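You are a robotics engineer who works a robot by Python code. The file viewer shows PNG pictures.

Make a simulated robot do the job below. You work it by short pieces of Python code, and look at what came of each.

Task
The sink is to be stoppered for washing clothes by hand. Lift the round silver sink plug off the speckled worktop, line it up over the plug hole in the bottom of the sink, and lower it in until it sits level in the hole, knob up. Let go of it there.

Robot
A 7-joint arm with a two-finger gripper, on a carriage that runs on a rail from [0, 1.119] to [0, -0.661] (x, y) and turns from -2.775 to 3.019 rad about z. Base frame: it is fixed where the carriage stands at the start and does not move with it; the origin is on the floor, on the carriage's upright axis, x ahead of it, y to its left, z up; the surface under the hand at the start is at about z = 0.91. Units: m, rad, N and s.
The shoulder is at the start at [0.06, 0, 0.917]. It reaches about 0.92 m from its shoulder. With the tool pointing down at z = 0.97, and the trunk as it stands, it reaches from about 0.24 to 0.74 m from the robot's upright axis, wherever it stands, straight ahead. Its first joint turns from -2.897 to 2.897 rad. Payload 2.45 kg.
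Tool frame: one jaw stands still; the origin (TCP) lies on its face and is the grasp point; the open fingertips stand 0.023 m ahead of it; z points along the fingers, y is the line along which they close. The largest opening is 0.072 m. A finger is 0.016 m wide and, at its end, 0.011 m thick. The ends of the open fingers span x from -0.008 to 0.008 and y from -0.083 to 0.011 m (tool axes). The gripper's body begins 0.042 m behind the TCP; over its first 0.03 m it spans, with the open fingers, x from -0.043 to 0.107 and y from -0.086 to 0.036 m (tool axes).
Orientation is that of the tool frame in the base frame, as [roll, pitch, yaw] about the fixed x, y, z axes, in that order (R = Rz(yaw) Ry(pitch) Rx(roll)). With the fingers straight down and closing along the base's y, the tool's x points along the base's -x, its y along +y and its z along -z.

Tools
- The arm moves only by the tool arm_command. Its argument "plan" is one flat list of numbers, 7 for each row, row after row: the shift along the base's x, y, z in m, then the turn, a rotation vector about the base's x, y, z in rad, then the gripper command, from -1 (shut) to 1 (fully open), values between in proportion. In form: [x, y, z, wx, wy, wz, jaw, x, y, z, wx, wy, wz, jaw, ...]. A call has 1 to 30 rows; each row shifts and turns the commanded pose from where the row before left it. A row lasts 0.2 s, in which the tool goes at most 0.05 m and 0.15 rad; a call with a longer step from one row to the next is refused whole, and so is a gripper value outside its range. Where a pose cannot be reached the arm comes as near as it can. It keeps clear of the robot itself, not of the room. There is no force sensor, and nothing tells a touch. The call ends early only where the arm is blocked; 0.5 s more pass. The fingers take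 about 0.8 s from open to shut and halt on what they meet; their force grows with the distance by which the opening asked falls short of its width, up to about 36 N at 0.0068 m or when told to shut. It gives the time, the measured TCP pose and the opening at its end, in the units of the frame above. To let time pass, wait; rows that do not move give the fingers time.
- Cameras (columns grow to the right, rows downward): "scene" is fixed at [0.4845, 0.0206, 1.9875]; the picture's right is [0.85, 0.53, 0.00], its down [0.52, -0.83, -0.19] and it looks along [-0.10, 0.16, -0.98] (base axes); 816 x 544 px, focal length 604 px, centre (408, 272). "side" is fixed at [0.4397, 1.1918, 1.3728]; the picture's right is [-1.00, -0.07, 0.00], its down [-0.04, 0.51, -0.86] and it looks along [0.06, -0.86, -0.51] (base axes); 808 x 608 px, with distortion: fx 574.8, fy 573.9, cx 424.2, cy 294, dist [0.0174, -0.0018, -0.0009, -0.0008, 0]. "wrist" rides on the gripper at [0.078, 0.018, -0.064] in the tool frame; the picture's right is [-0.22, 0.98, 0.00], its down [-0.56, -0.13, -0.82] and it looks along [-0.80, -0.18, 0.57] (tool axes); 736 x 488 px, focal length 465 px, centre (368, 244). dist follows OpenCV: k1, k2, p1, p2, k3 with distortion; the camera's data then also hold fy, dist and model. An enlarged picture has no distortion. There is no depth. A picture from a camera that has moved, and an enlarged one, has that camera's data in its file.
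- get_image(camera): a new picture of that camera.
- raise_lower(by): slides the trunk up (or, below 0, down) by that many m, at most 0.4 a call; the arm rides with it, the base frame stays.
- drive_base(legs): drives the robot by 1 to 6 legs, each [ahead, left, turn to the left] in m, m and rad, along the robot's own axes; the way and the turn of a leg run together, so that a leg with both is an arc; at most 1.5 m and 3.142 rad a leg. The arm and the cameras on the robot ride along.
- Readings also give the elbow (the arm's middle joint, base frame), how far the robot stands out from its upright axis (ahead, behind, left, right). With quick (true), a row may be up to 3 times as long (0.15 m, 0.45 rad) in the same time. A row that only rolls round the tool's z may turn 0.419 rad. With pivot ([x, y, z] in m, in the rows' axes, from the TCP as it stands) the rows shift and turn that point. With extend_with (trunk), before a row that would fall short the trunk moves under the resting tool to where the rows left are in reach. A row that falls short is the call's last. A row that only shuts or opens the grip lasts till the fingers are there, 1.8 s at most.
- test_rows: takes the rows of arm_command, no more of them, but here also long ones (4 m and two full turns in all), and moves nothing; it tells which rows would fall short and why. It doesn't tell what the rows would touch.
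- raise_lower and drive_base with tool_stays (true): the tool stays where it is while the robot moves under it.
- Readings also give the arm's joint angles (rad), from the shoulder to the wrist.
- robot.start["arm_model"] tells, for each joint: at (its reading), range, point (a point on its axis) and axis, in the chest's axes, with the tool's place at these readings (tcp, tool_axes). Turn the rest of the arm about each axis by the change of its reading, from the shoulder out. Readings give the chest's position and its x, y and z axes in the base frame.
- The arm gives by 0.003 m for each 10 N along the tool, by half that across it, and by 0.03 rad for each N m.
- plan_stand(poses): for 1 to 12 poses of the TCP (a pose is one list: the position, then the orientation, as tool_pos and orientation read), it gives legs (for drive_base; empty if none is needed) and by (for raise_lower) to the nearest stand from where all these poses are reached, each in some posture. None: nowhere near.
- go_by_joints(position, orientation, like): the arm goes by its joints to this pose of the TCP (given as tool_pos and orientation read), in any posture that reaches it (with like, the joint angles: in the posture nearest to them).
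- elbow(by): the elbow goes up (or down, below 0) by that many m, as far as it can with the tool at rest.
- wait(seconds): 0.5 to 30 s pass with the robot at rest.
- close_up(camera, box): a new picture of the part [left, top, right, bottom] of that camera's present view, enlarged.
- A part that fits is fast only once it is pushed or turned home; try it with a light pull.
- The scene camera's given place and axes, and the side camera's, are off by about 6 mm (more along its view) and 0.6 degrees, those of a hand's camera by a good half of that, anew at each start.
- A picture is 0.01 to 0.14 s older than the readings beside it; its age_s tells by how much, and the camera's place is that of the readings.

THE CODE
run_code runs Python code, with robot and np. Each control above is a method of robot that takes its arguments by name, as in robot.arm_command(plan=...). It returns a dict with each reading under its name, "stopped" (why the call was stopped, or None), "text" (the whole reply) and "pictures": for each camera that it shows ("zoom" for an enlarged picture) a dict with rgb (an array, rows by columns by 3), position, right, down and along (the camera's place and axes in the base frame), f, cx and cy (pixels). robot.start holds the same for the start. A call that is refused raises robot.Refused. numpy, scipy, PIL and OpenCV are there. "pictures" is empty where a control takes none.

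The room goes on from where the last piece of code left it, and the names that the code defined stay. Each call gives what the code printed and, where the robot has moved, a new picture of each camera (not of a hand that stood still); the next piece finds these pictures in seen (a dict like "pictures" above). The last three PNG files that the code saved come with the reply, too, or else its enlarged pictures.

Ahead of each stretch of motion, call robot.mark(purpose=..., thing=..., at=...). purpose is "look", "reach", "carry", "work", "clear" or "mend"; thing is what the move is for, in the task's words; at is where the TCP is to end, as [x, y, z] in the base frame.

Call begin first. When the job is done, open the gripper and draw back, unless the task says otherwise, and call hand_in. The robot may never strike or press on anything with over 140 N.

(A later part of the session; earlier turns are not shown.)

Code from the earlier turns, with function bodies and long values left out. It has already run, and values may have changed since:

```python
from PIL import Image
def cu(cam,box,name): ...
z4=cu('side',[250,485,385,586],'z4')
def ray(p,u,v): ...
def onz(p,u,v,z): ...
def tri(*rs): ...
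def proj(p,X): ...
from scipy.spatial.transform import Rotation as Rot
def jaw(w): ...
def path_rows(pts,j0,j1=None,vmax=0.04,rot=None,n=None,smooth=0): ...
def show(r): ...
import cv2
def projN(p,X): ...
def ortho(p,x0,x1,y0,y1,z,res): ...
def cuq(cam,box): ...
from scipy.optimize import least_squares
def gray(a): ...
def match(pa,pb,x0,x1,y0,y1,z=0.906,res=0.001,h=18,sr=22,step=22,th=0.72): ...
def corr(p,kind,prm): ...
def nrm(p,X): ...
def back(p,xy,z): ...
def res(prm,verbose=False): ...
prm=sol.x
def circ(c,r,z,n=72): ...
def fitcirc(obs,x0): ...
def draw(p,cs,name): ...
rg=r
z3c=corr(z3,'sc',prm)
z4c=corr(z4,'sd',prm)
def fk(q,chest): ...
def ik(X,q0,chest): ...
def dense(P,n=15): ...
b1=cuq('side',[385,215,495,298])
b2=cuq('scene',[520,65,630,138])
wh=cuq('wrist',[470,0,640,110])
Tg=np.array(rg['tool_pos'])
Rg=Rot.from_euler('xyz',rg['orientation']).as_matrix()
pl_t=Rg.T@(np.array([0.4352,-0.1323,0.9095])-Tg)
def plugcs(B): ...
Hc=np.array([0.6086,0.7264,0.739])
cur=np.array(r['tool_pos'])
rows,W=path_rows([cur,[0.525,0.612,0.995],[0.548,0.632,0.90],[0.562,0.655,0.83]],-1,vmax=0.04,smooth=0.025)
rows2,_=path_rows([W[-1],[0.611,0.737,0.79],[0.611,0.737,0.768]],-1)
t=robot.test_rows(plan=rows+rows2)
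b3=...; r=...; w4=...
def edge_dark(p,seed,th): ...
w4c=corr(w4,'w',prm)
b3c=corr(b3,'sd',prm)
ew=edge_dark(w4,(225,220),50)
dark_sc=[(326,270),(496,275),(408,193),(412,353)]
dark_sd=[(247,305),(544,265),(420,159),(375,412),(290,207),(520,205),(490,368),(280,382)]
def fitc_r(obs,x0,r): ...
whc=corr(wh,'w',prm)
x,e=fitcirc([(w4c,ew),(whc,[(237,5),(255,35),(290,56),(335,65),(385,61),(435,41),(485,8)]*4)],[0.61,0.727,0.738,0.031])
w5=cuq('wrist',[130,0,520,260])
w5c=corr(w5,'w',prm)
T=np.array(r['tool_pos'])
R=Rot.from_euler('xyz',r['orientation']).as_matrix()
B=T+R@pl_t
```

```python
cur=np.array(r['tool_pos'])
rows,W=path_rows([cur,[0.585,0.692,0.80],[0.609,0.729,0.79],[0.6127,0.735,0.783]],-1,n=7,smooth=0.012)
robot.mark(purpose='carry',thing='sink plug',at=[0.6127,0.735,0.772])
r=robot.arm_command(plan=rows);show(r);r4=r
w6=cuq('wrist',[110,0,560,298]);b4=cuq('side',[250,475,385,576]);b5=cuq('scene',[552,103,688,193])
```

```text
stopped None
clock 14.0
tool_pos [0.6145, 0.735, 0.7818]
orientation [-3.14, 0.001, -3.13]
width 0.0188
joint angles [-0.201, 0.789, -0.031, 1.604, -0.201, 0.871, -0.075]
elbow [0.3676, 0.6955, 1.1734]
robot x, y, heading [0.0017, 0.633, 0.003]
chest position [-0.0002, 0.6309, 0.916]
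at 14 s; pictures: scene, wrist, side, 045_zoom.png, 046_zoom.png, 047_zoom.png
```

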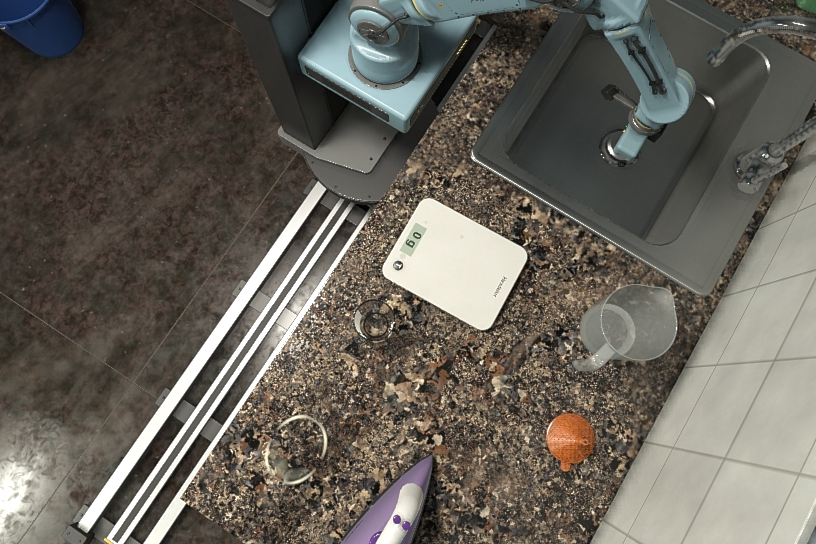

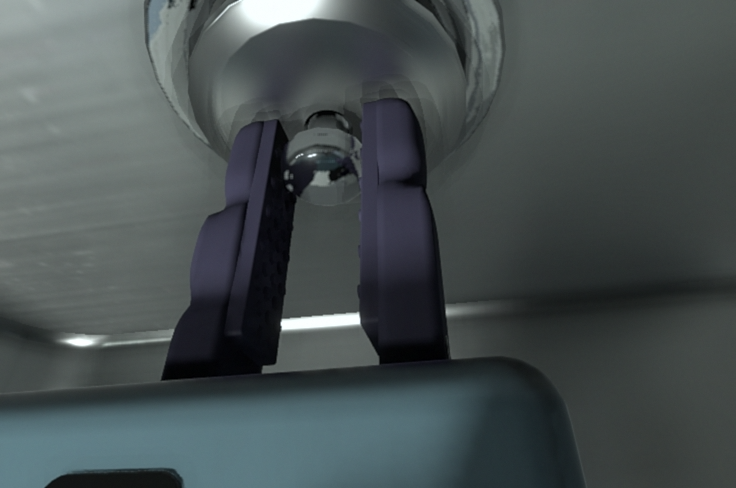

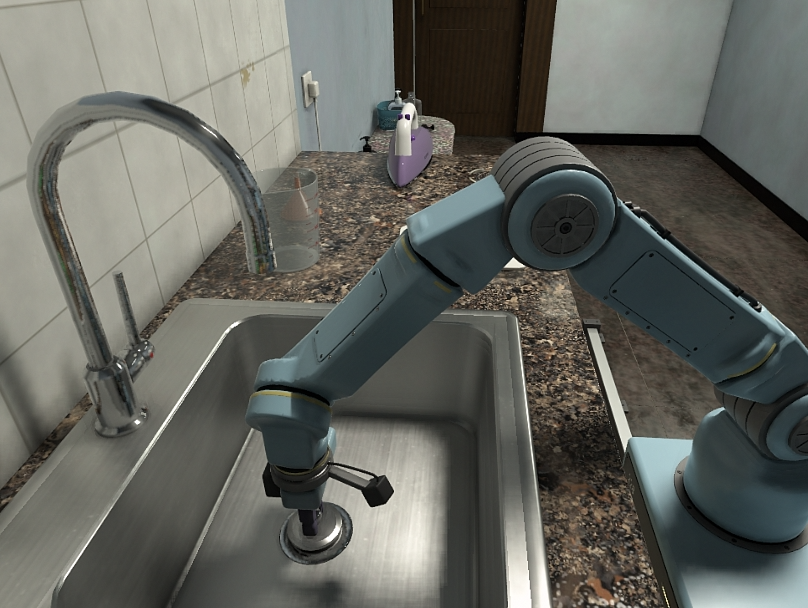

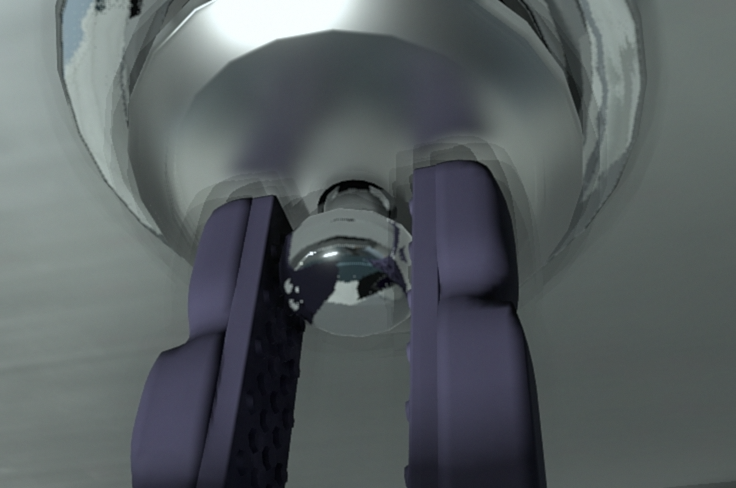

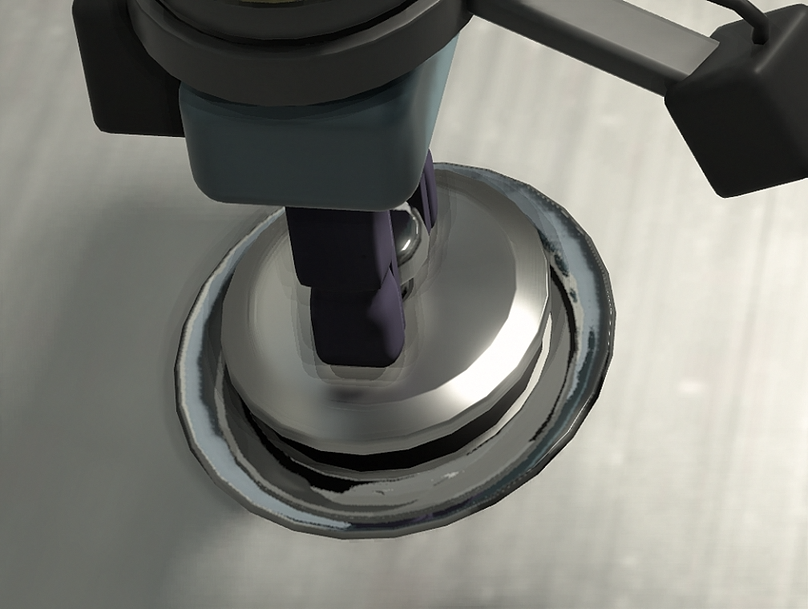

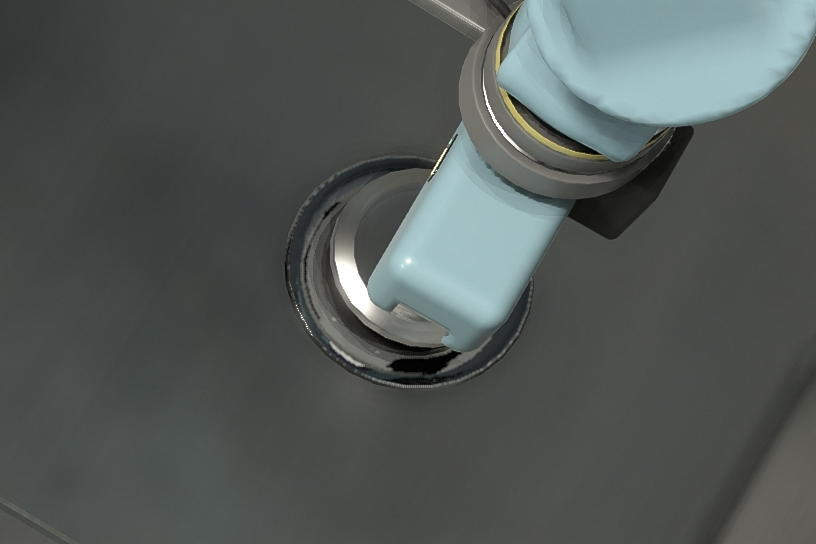

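```python
w6c=corr(w6,'w',prm);b4c=corr(b4,'sd',prm);b5c=corr(b5,'sc',prm)
fl_sd=[(175,375),(186,425),(222,483),(310,534),(375,538),(460,518),(556,448),(605,368),(615,315),(607,268),(560,204),(470,165),(200,285),(250,232)]
pl_sd=[(221,325),(226,372),(252,412),(297,443),(365,454),(430,441),(488,409),(530,360),(550,300),(543,245),(510,197),(465,172),(235,270),(262,232)]
fl_sc=[(285,268),(292,305),(312,338),(360,375),(415,387),(470,375),(512,340),(532,290),(300,215),(335,177),(385,157)]
pl_sc=[(331,250),(336,280),(357,315),(395,340),(432,348),(342,213),(365,186),(405,170)]
F,e=fitcirc([(b4c,fl_sd),(b5c,fl_sc)],[0.61,0.725,0.74,0.045]);print('flange fixed',F,abs(e).mean())
Pp,e=fitcirc([(b4c,pl_sd),(b5c,pl_sc)],[0.61,0.725,0.75,0.034]);print('plug fixed',Pp,abs(e).mean())
print('diff',Pp-F)
fl_w=[(56,10),(58,68),(80,138),(120,198),(165,243),(640,15),(646,75),(632,150),(595,215),(555,257)]
pl_w=[(128,145),(130,100),(150,60),(195,12),(140,190),(165,240),(583,140),(572,95),(545,52),(505,8),(578,195)]
print('flange wrist',fitc_r([(w6c,fl_w)],[0.61,0.725,0.74],F[3]));print('plug wrist',fitc_r([(w6c,pl_w)],[0.61,0.725,0.75],0.034))
draw(b4c,[(circ(F,F[3],F[2]),'red'),(circ(Pp,Pp[3],Pp[2]),'yellow')],'d1')
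draw(b5c,[(circ(F,F[3],F[2]),'red'),(circ(Pp,Pp[3],Pp[2]),'yellow')],'d2')
```

```text
flange fixed [0.6084 0.7253 0.7407 0.0452] 0.0004639372932524744
plug fixed [0.6094 0.7262 0.7528 0.0344] 0.00035247348243788723
diff [ 0.001   0.0009  0.0122 -0.0108]
flange wrist (array([0.6098, 0.7257, 0.7389]), np.float64(9.118664566748689e-05))
plug wrist (array([0.6118, 0.7263, 0.7515]), np.float64(0.0002806234496515118))
at 14 s; pictures: d1.png, d2.png
```

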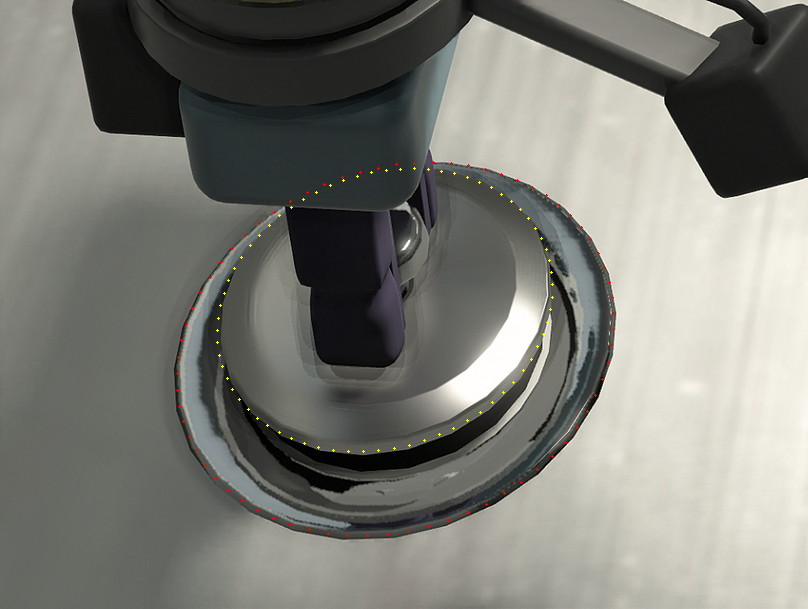

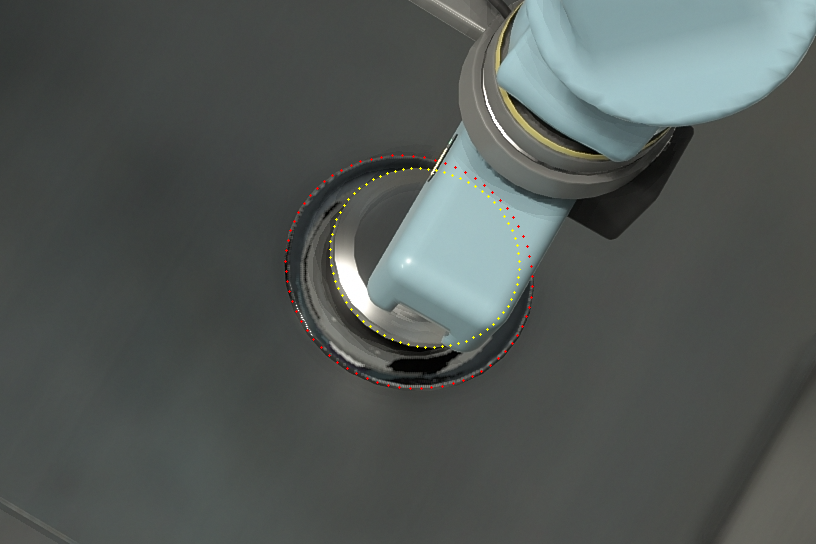

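```python
robot.mark(purpose='carry',thing='sink plug',at=[0.6131,0.7342,0.771])
r=robot.arm_command(plan=[-0.001,-0.0006,-0.003,0,0,0,-1, -0.0004,-0.0002,-0.004,0,0,0,-1, 0,0,-0.003,0,0,0,-1, 0,0,-0.0015,0,0,0,-1]);show(r);r5=r
w7=cuq('wrist',[110,0,560,298]);b6=cuq('side',[250,475,385,576]);b7=cuq('scene',[552,103,688,193])
```

```text
stopped None
clock 15.1
tool_pos [0.6127, 0.7334, 0.7729]
orientation [-3.139, 0.001, -3.13]
width 0.0188
joint angles [-0.195, 0.801, -0.03, 1.616, -0.192, 0.84, -0.068]
elbow [0.3714, 0.6923, 1.1724]
robot x, y, heading [0.0017, 0.633, 0.003]
chest position [-0.0003, 0.6309, 0.916]
at 15 s; pictures: scene, wrist, side, 050_zoom.png, 051_zoom.png, 052_zoom.png
```

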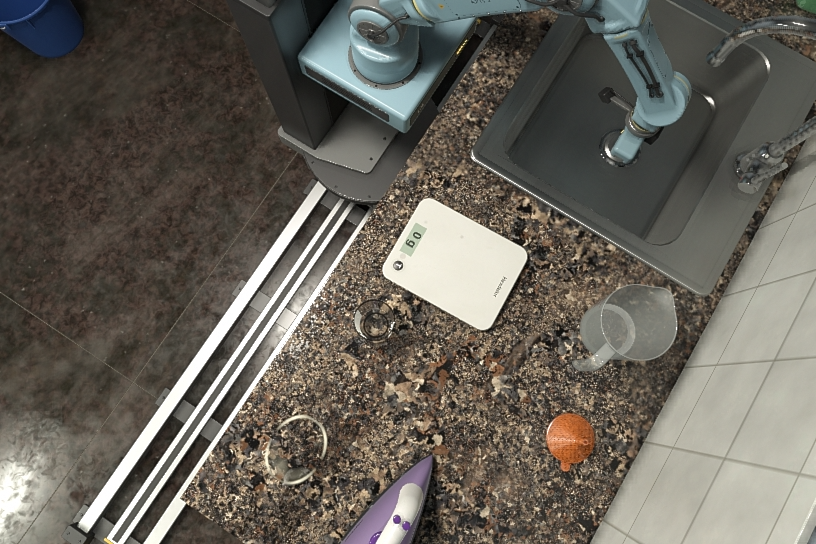

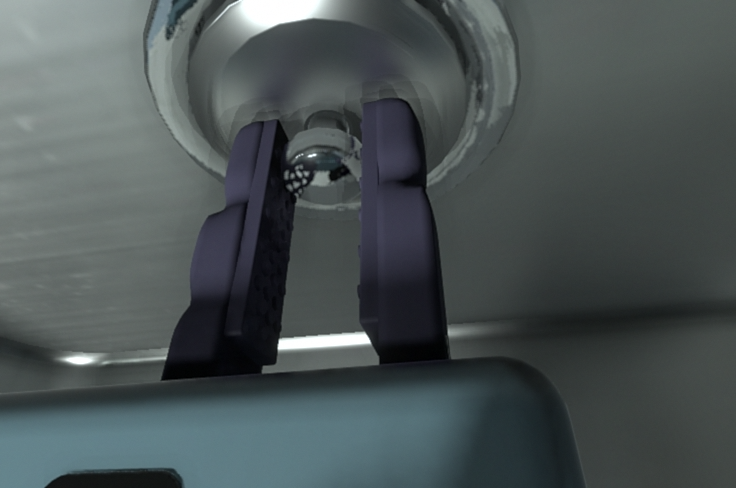

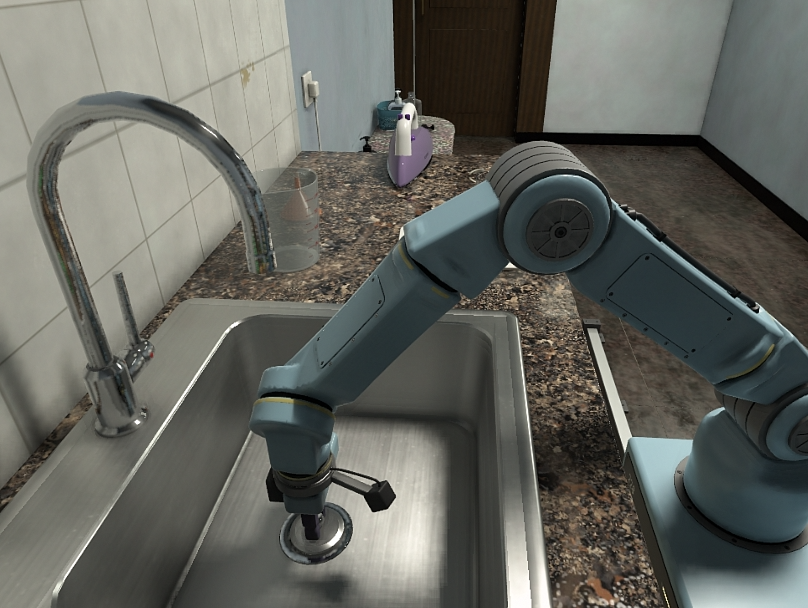

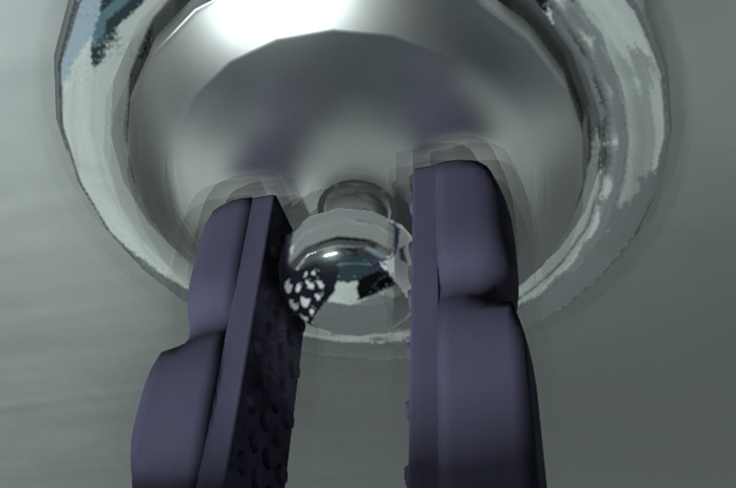

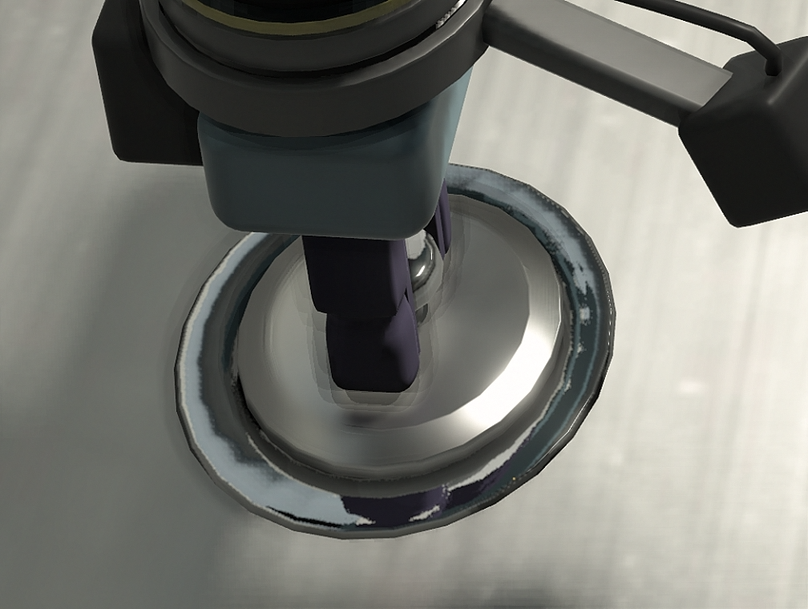

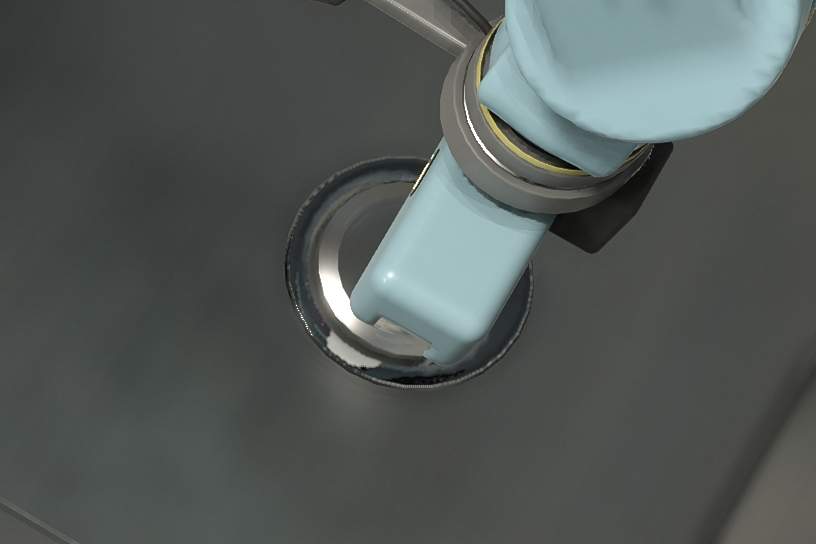

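```python
b6c=corr(b6,'sd',prm);b7c=corr(b7,'sc',prm);w7c=corr(w7,'w',prm)
pl_sd2=[(238,352),(243,397),(268,437),(312,467),(380,478),(445,465),(503,433),(545,385),(564,325),(557,270),(525,222),(480,197),(251,295),(278,257)]
pl_sc2=[(317,262),(322,293),(343,328),(381,353),(418,361),(328,226),(351,199),(391,183)]
P2,e=fitcirc([(b6c,pl_sd2),(b7c,pl_sc2)],[0.61,0.725,0.75,0.034]);print('plug fixed',P2,abs(e).mean(),'diff',P2-F,'moved',P2-Pp)
fl_w2=[(55,75),(60,130),(88,200),(130,255),(185,298),(350,357),(540,315),(600,272),(650,210),(670,130),(664,65),(640,5)]
print('flange wrist',fitc_r([(w7c,fl_w2)],[0.61,0.725,0.74],F[3]));print('plug wrist',fitc_r([(w7c,pl_w)],[0.61,0.725,0.75],0.034))
for rr in (r4,r5): print(fk(np.array(rr['joint angles']),np.array(rr['chest position']))[0][-1])
draw(b6c,[(circ(F,F[3],F[2]),'red'),(circ(P2,P2[3],P2[2]),'yellow')],'d1')
draw(b7c,[(circ(F,F[3],F[2]),'red'),(circ(P2,P2[3],P2[2]),'yellow')],'d2')
b8=cuq('side',[275,515,360,575]);Image.fromarray(b8['rgb']).save('d3.png')
```

```text
plug fixed [0.6077 0.7244 0.7428 0.0343] 0.0004977573805412972 diff [-0.0006 -0.0009  0.0021 -0.0109] moved [-0.0016 -0.0018 -0.01   -0.0001]
flange wrist (array([0.6115, 0.7256, 0.7393]), np.float64(0.0002550626688275625))
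plug wrist (array([0.6115, 0.7246, 0.7421]), np.float64(0.00028340480561433193))
[0.6145 0.7318 0.7819]
[0.6133 0.7285 0.7722]
at 15 s; pictures: d1.png, d2.png, d3.png
```

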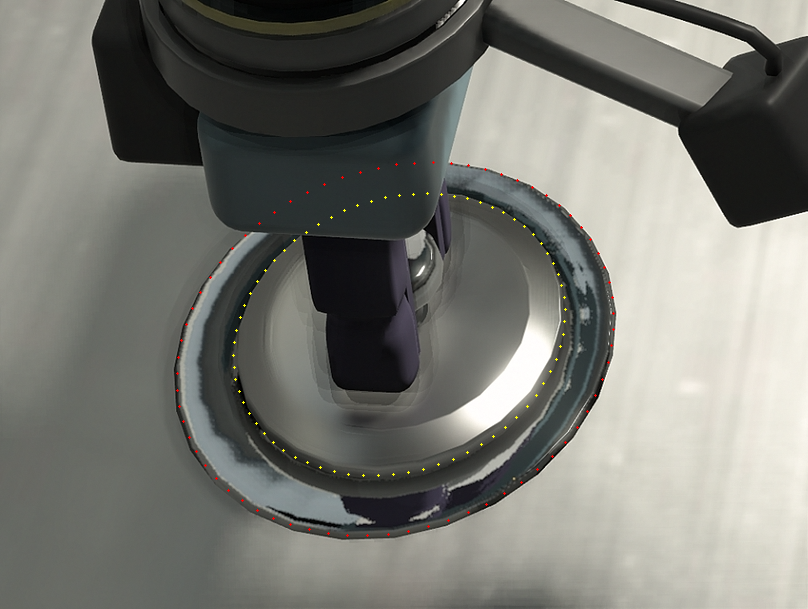

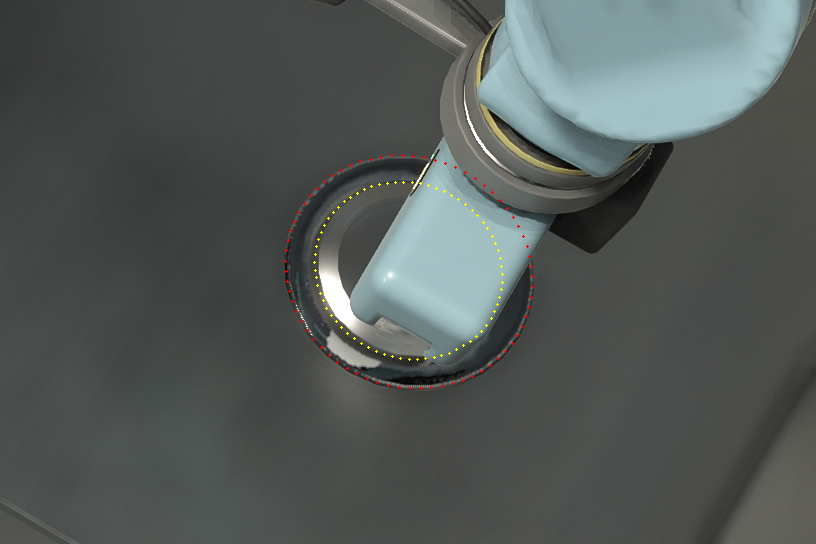

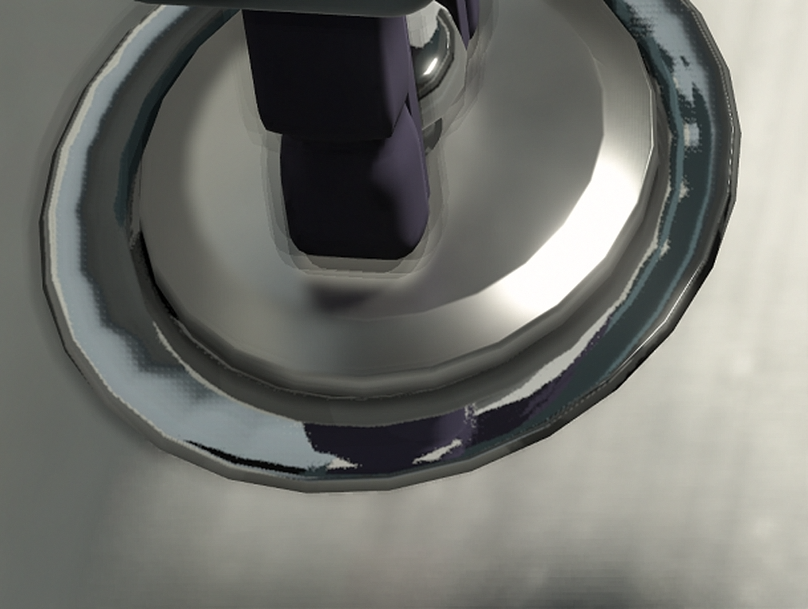

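```python
robot.mark(purpose='carry',thing='sink plug',at=[0.613,0.734,0.770])
r=robot.arm_command(plan=[0.0003,0.0007,-0.0015,0,0,0,-1, 0,0,-0.0015,0,0,0,-1]);show(r);r6=r
w8=cuq('wrist',[110,0,560,298]);b9=cuq('side',[250,475,385,576]);b10=cuq('scene',[552,103,688,193])
draw(corr(b9,'sd',prm),[(circ(F,F[3],F[2]),'red'),(circ(P2,P2[3],P2[2]),'yellow')],'d1')
draw(corr(b10,'sc',prm),[(circ(F,F[3],F[2]),'red'),(circ(P2,P2[3],P2[2]),'yellow')],'d2')
Image.fromarray(w8['rgb']).save('d3.png')
```

```text
stopped None
clock 15.6
tool_pos [0.6127, 0.7335, 0.7728]
orientation [-3.139, 0.001, -3.131]
width 0.0188
joint angles [-0.197, 0.805, -0.031, 1.614, -0.194, 0.841, -0.066]
elbow [0.3734, 0.6937, 1.1719]
robot x, y, heading [0.0017, 0.6329, 0.003]
chest position [-0.0007, 0.6307, 0.9162]
at 16 s; pictures: scene, wrist, side, d1.png, d2.png, d3.png
```

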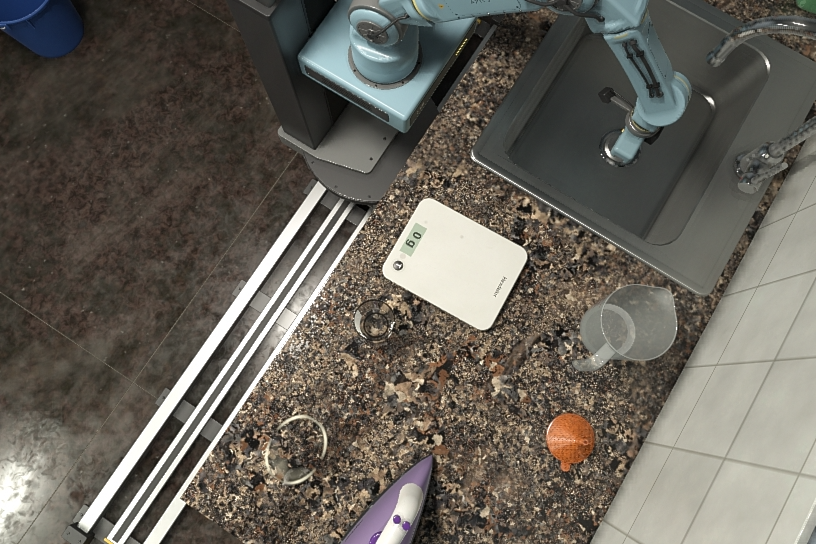

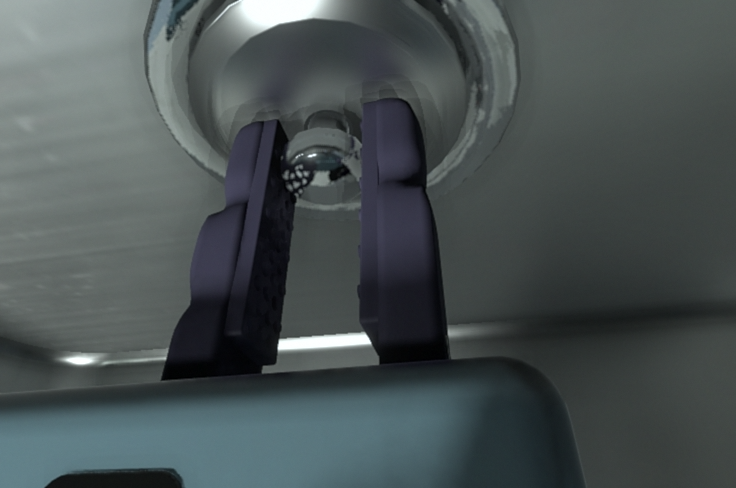

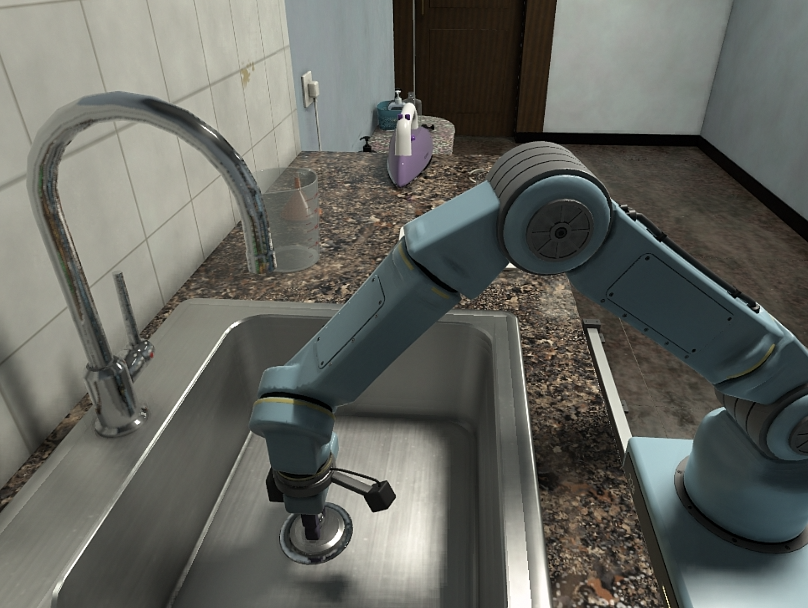

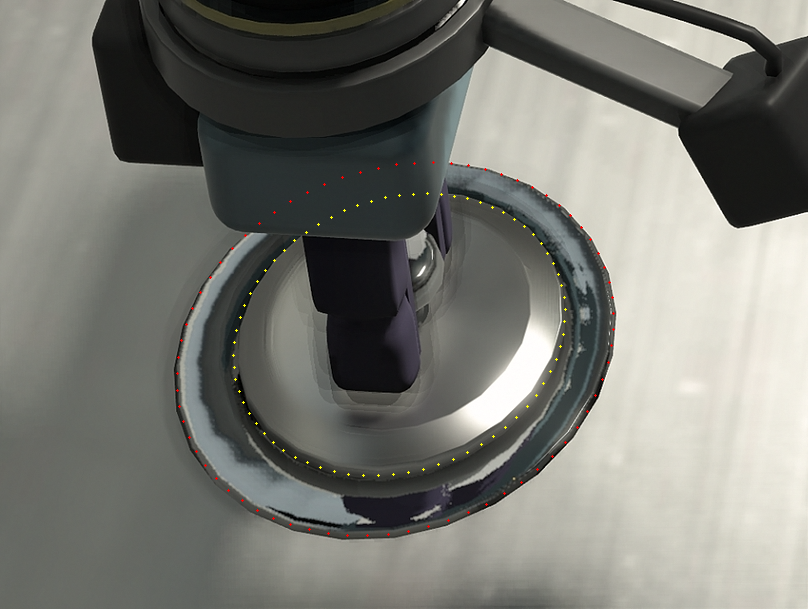

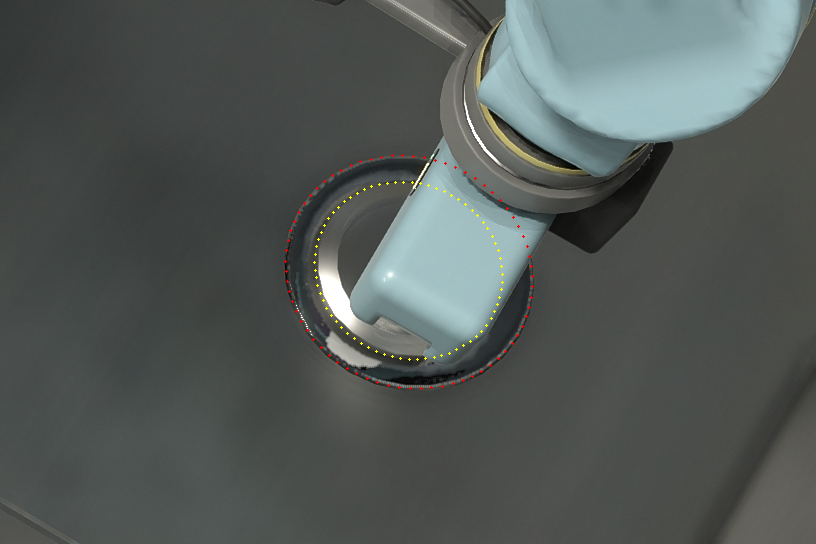

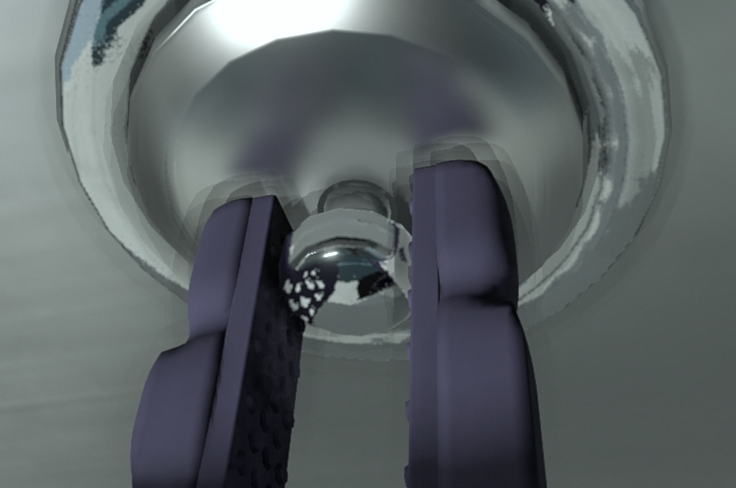

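```python
robot.mark(purpose='clear',thing='sink plug',at=[0.49,0.605,1.05])
cur=np.array(r['tool_pos'])
pre=[0,0,0.0025,0,0,0,-1, 0,0,0,0,0,0,-1, 0,0,0,0,0,0,jaw(0.042), 0,0.004,0.003,0,0,0,jaw(0.042), 0,0.001,0.012,0,0,0,jaw(0.042), 0,0,0.012,0,0,0,jaw(0.042)]
st=cur+[0,0.005,0.027]
rows,W=path_rows([st,[0.585,0.692,0.812],[0.562,0.655,0.84],[0.548,0.632,0.90],[0.525,0.612,0.995],[0.49,0.605,1.05]],jaw(0.042),1.0,vmax=0.042,smooth=0.015)
print(len(pre+rows)//7);t=robot.test_rows(plan=pre+rows);print(t['text'])
if 'every row' in t['text']:
    r=robot.arm_command(plan=pre+rows);show(r)
    e1=cuq('side',[250,485,385,586]);e2=cuq('scene',[552,103,688,193])
```

```text
17
every row is in reach
stopped None
clock 19.7
tool_pos [0.4911, 0.6054, 1.0489]
orientation [-3.139, 0.005, -3.135]
width 0.072
joint angles [0.019, 0.188, -0.054, 1.738, -0.403, 1.431, -0.485]
elbow [0.1756, 0.6276, 1.3078]
robot x, y, heading [0.0017, 0.633, 0.003]
chest position [-0.0002, 0.6309, 0.916]
at 20 s; pictures: scene, wrist, side, 062_zoom.png, 063_zoom.png
```

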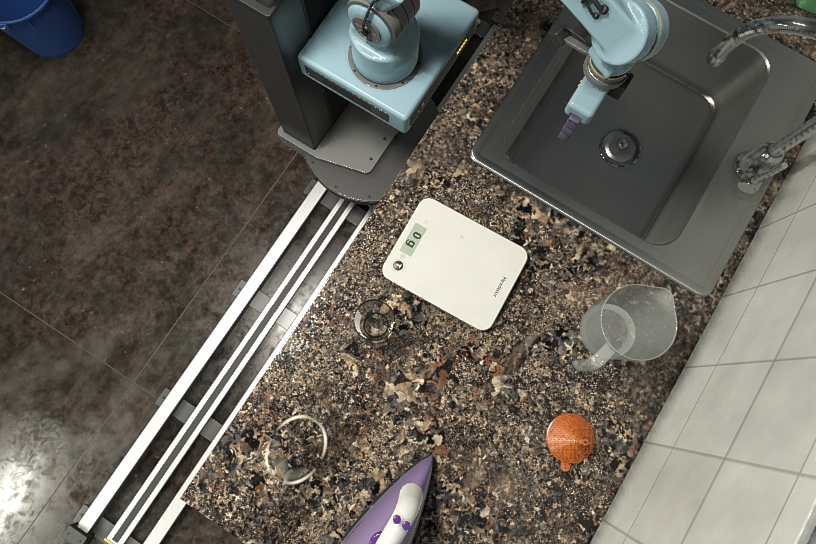

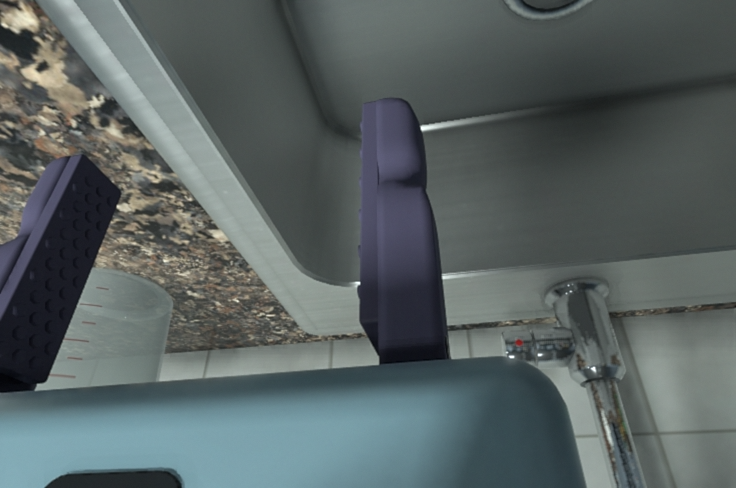

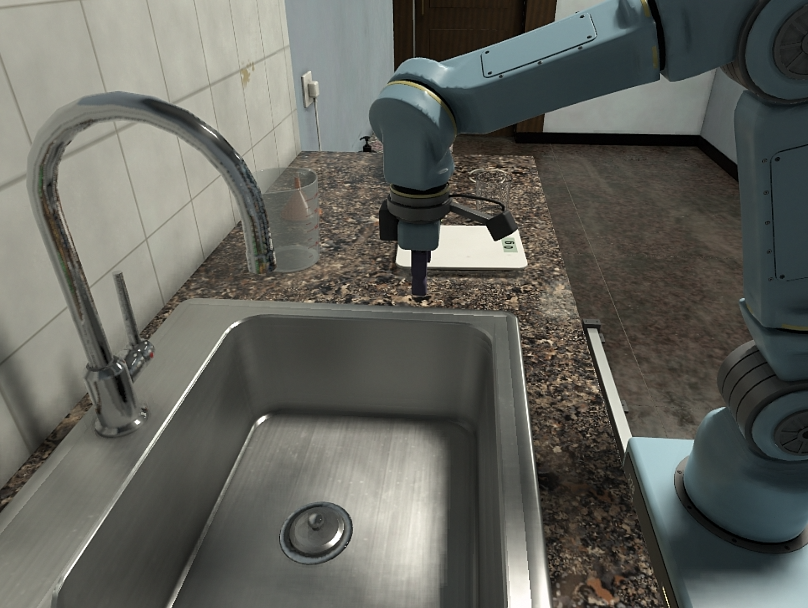

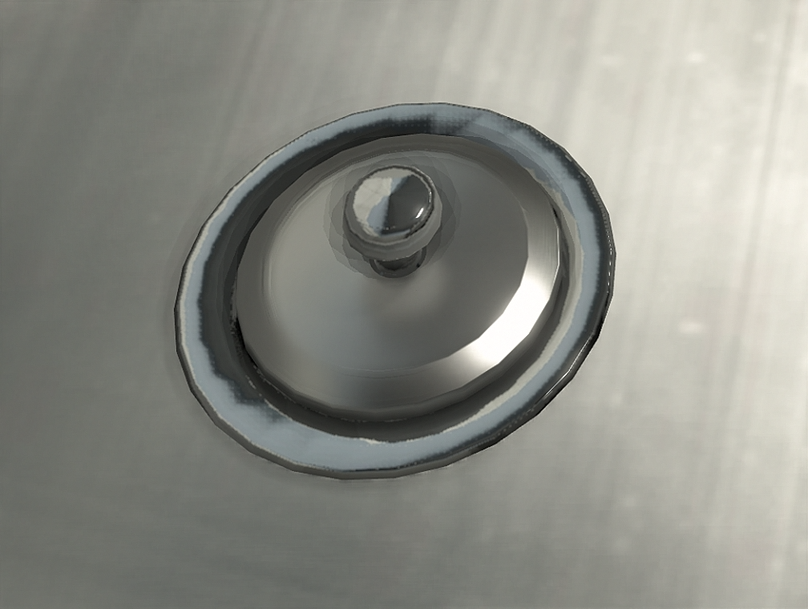

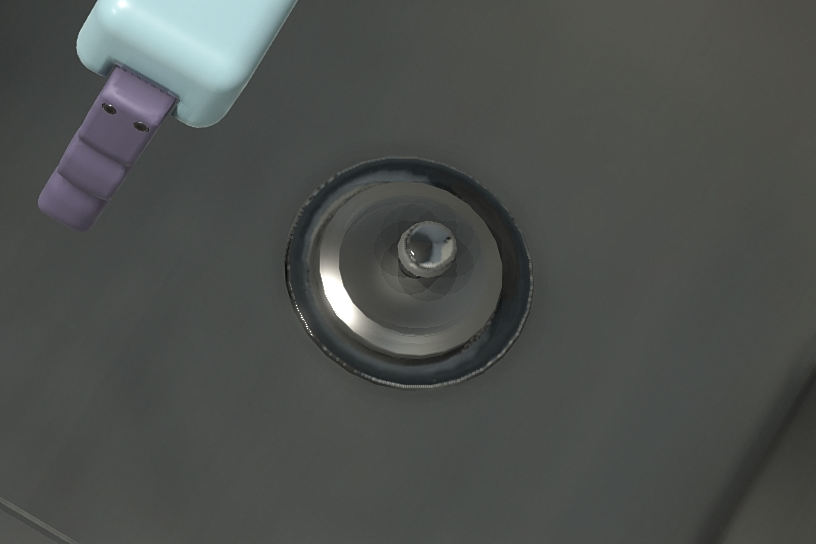

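```python
e1c=corr(e1,'sd',prm);e2c=corr(e2,'sc',prm)
K,e=tri(ray(e2c,428,248),ray(e1c,393,206));print('knob',K,e,'rel. flange',K-F[:3])
P3,e=fitcirc([(e1c,[(236,295),(245,345),(300,402),(380,419),(450,402),(510,365),(548,312),(560,260),(545,200),(490,150),(425,134),(345,150),(270,205)]),(e2c,[(318,265),(502,275),(408,182),(413,358),(345,205),(478,210),(478,333),(343,325)])],[0.61,0.725,0.745,0.034])
print('disc',P3,abs(e).mean(),P3[:3]-F[:3])
```

```text
knob [0.6074 0.7244 0.7628] [np.float64(3.2119872052984907e-05), np.float64(3.211987205325876e-05)] rel. flange [-0.0009 -0.001   0.0222]
disc [0.608  0.7251 0.7431 0.0341] 0.000399394502470017 [-0.0003 -0.0002  0.0025]
at 20 s; pictures: none, as the robot has not moved
```

Request:
hand_in()

```text
Handed in.
```

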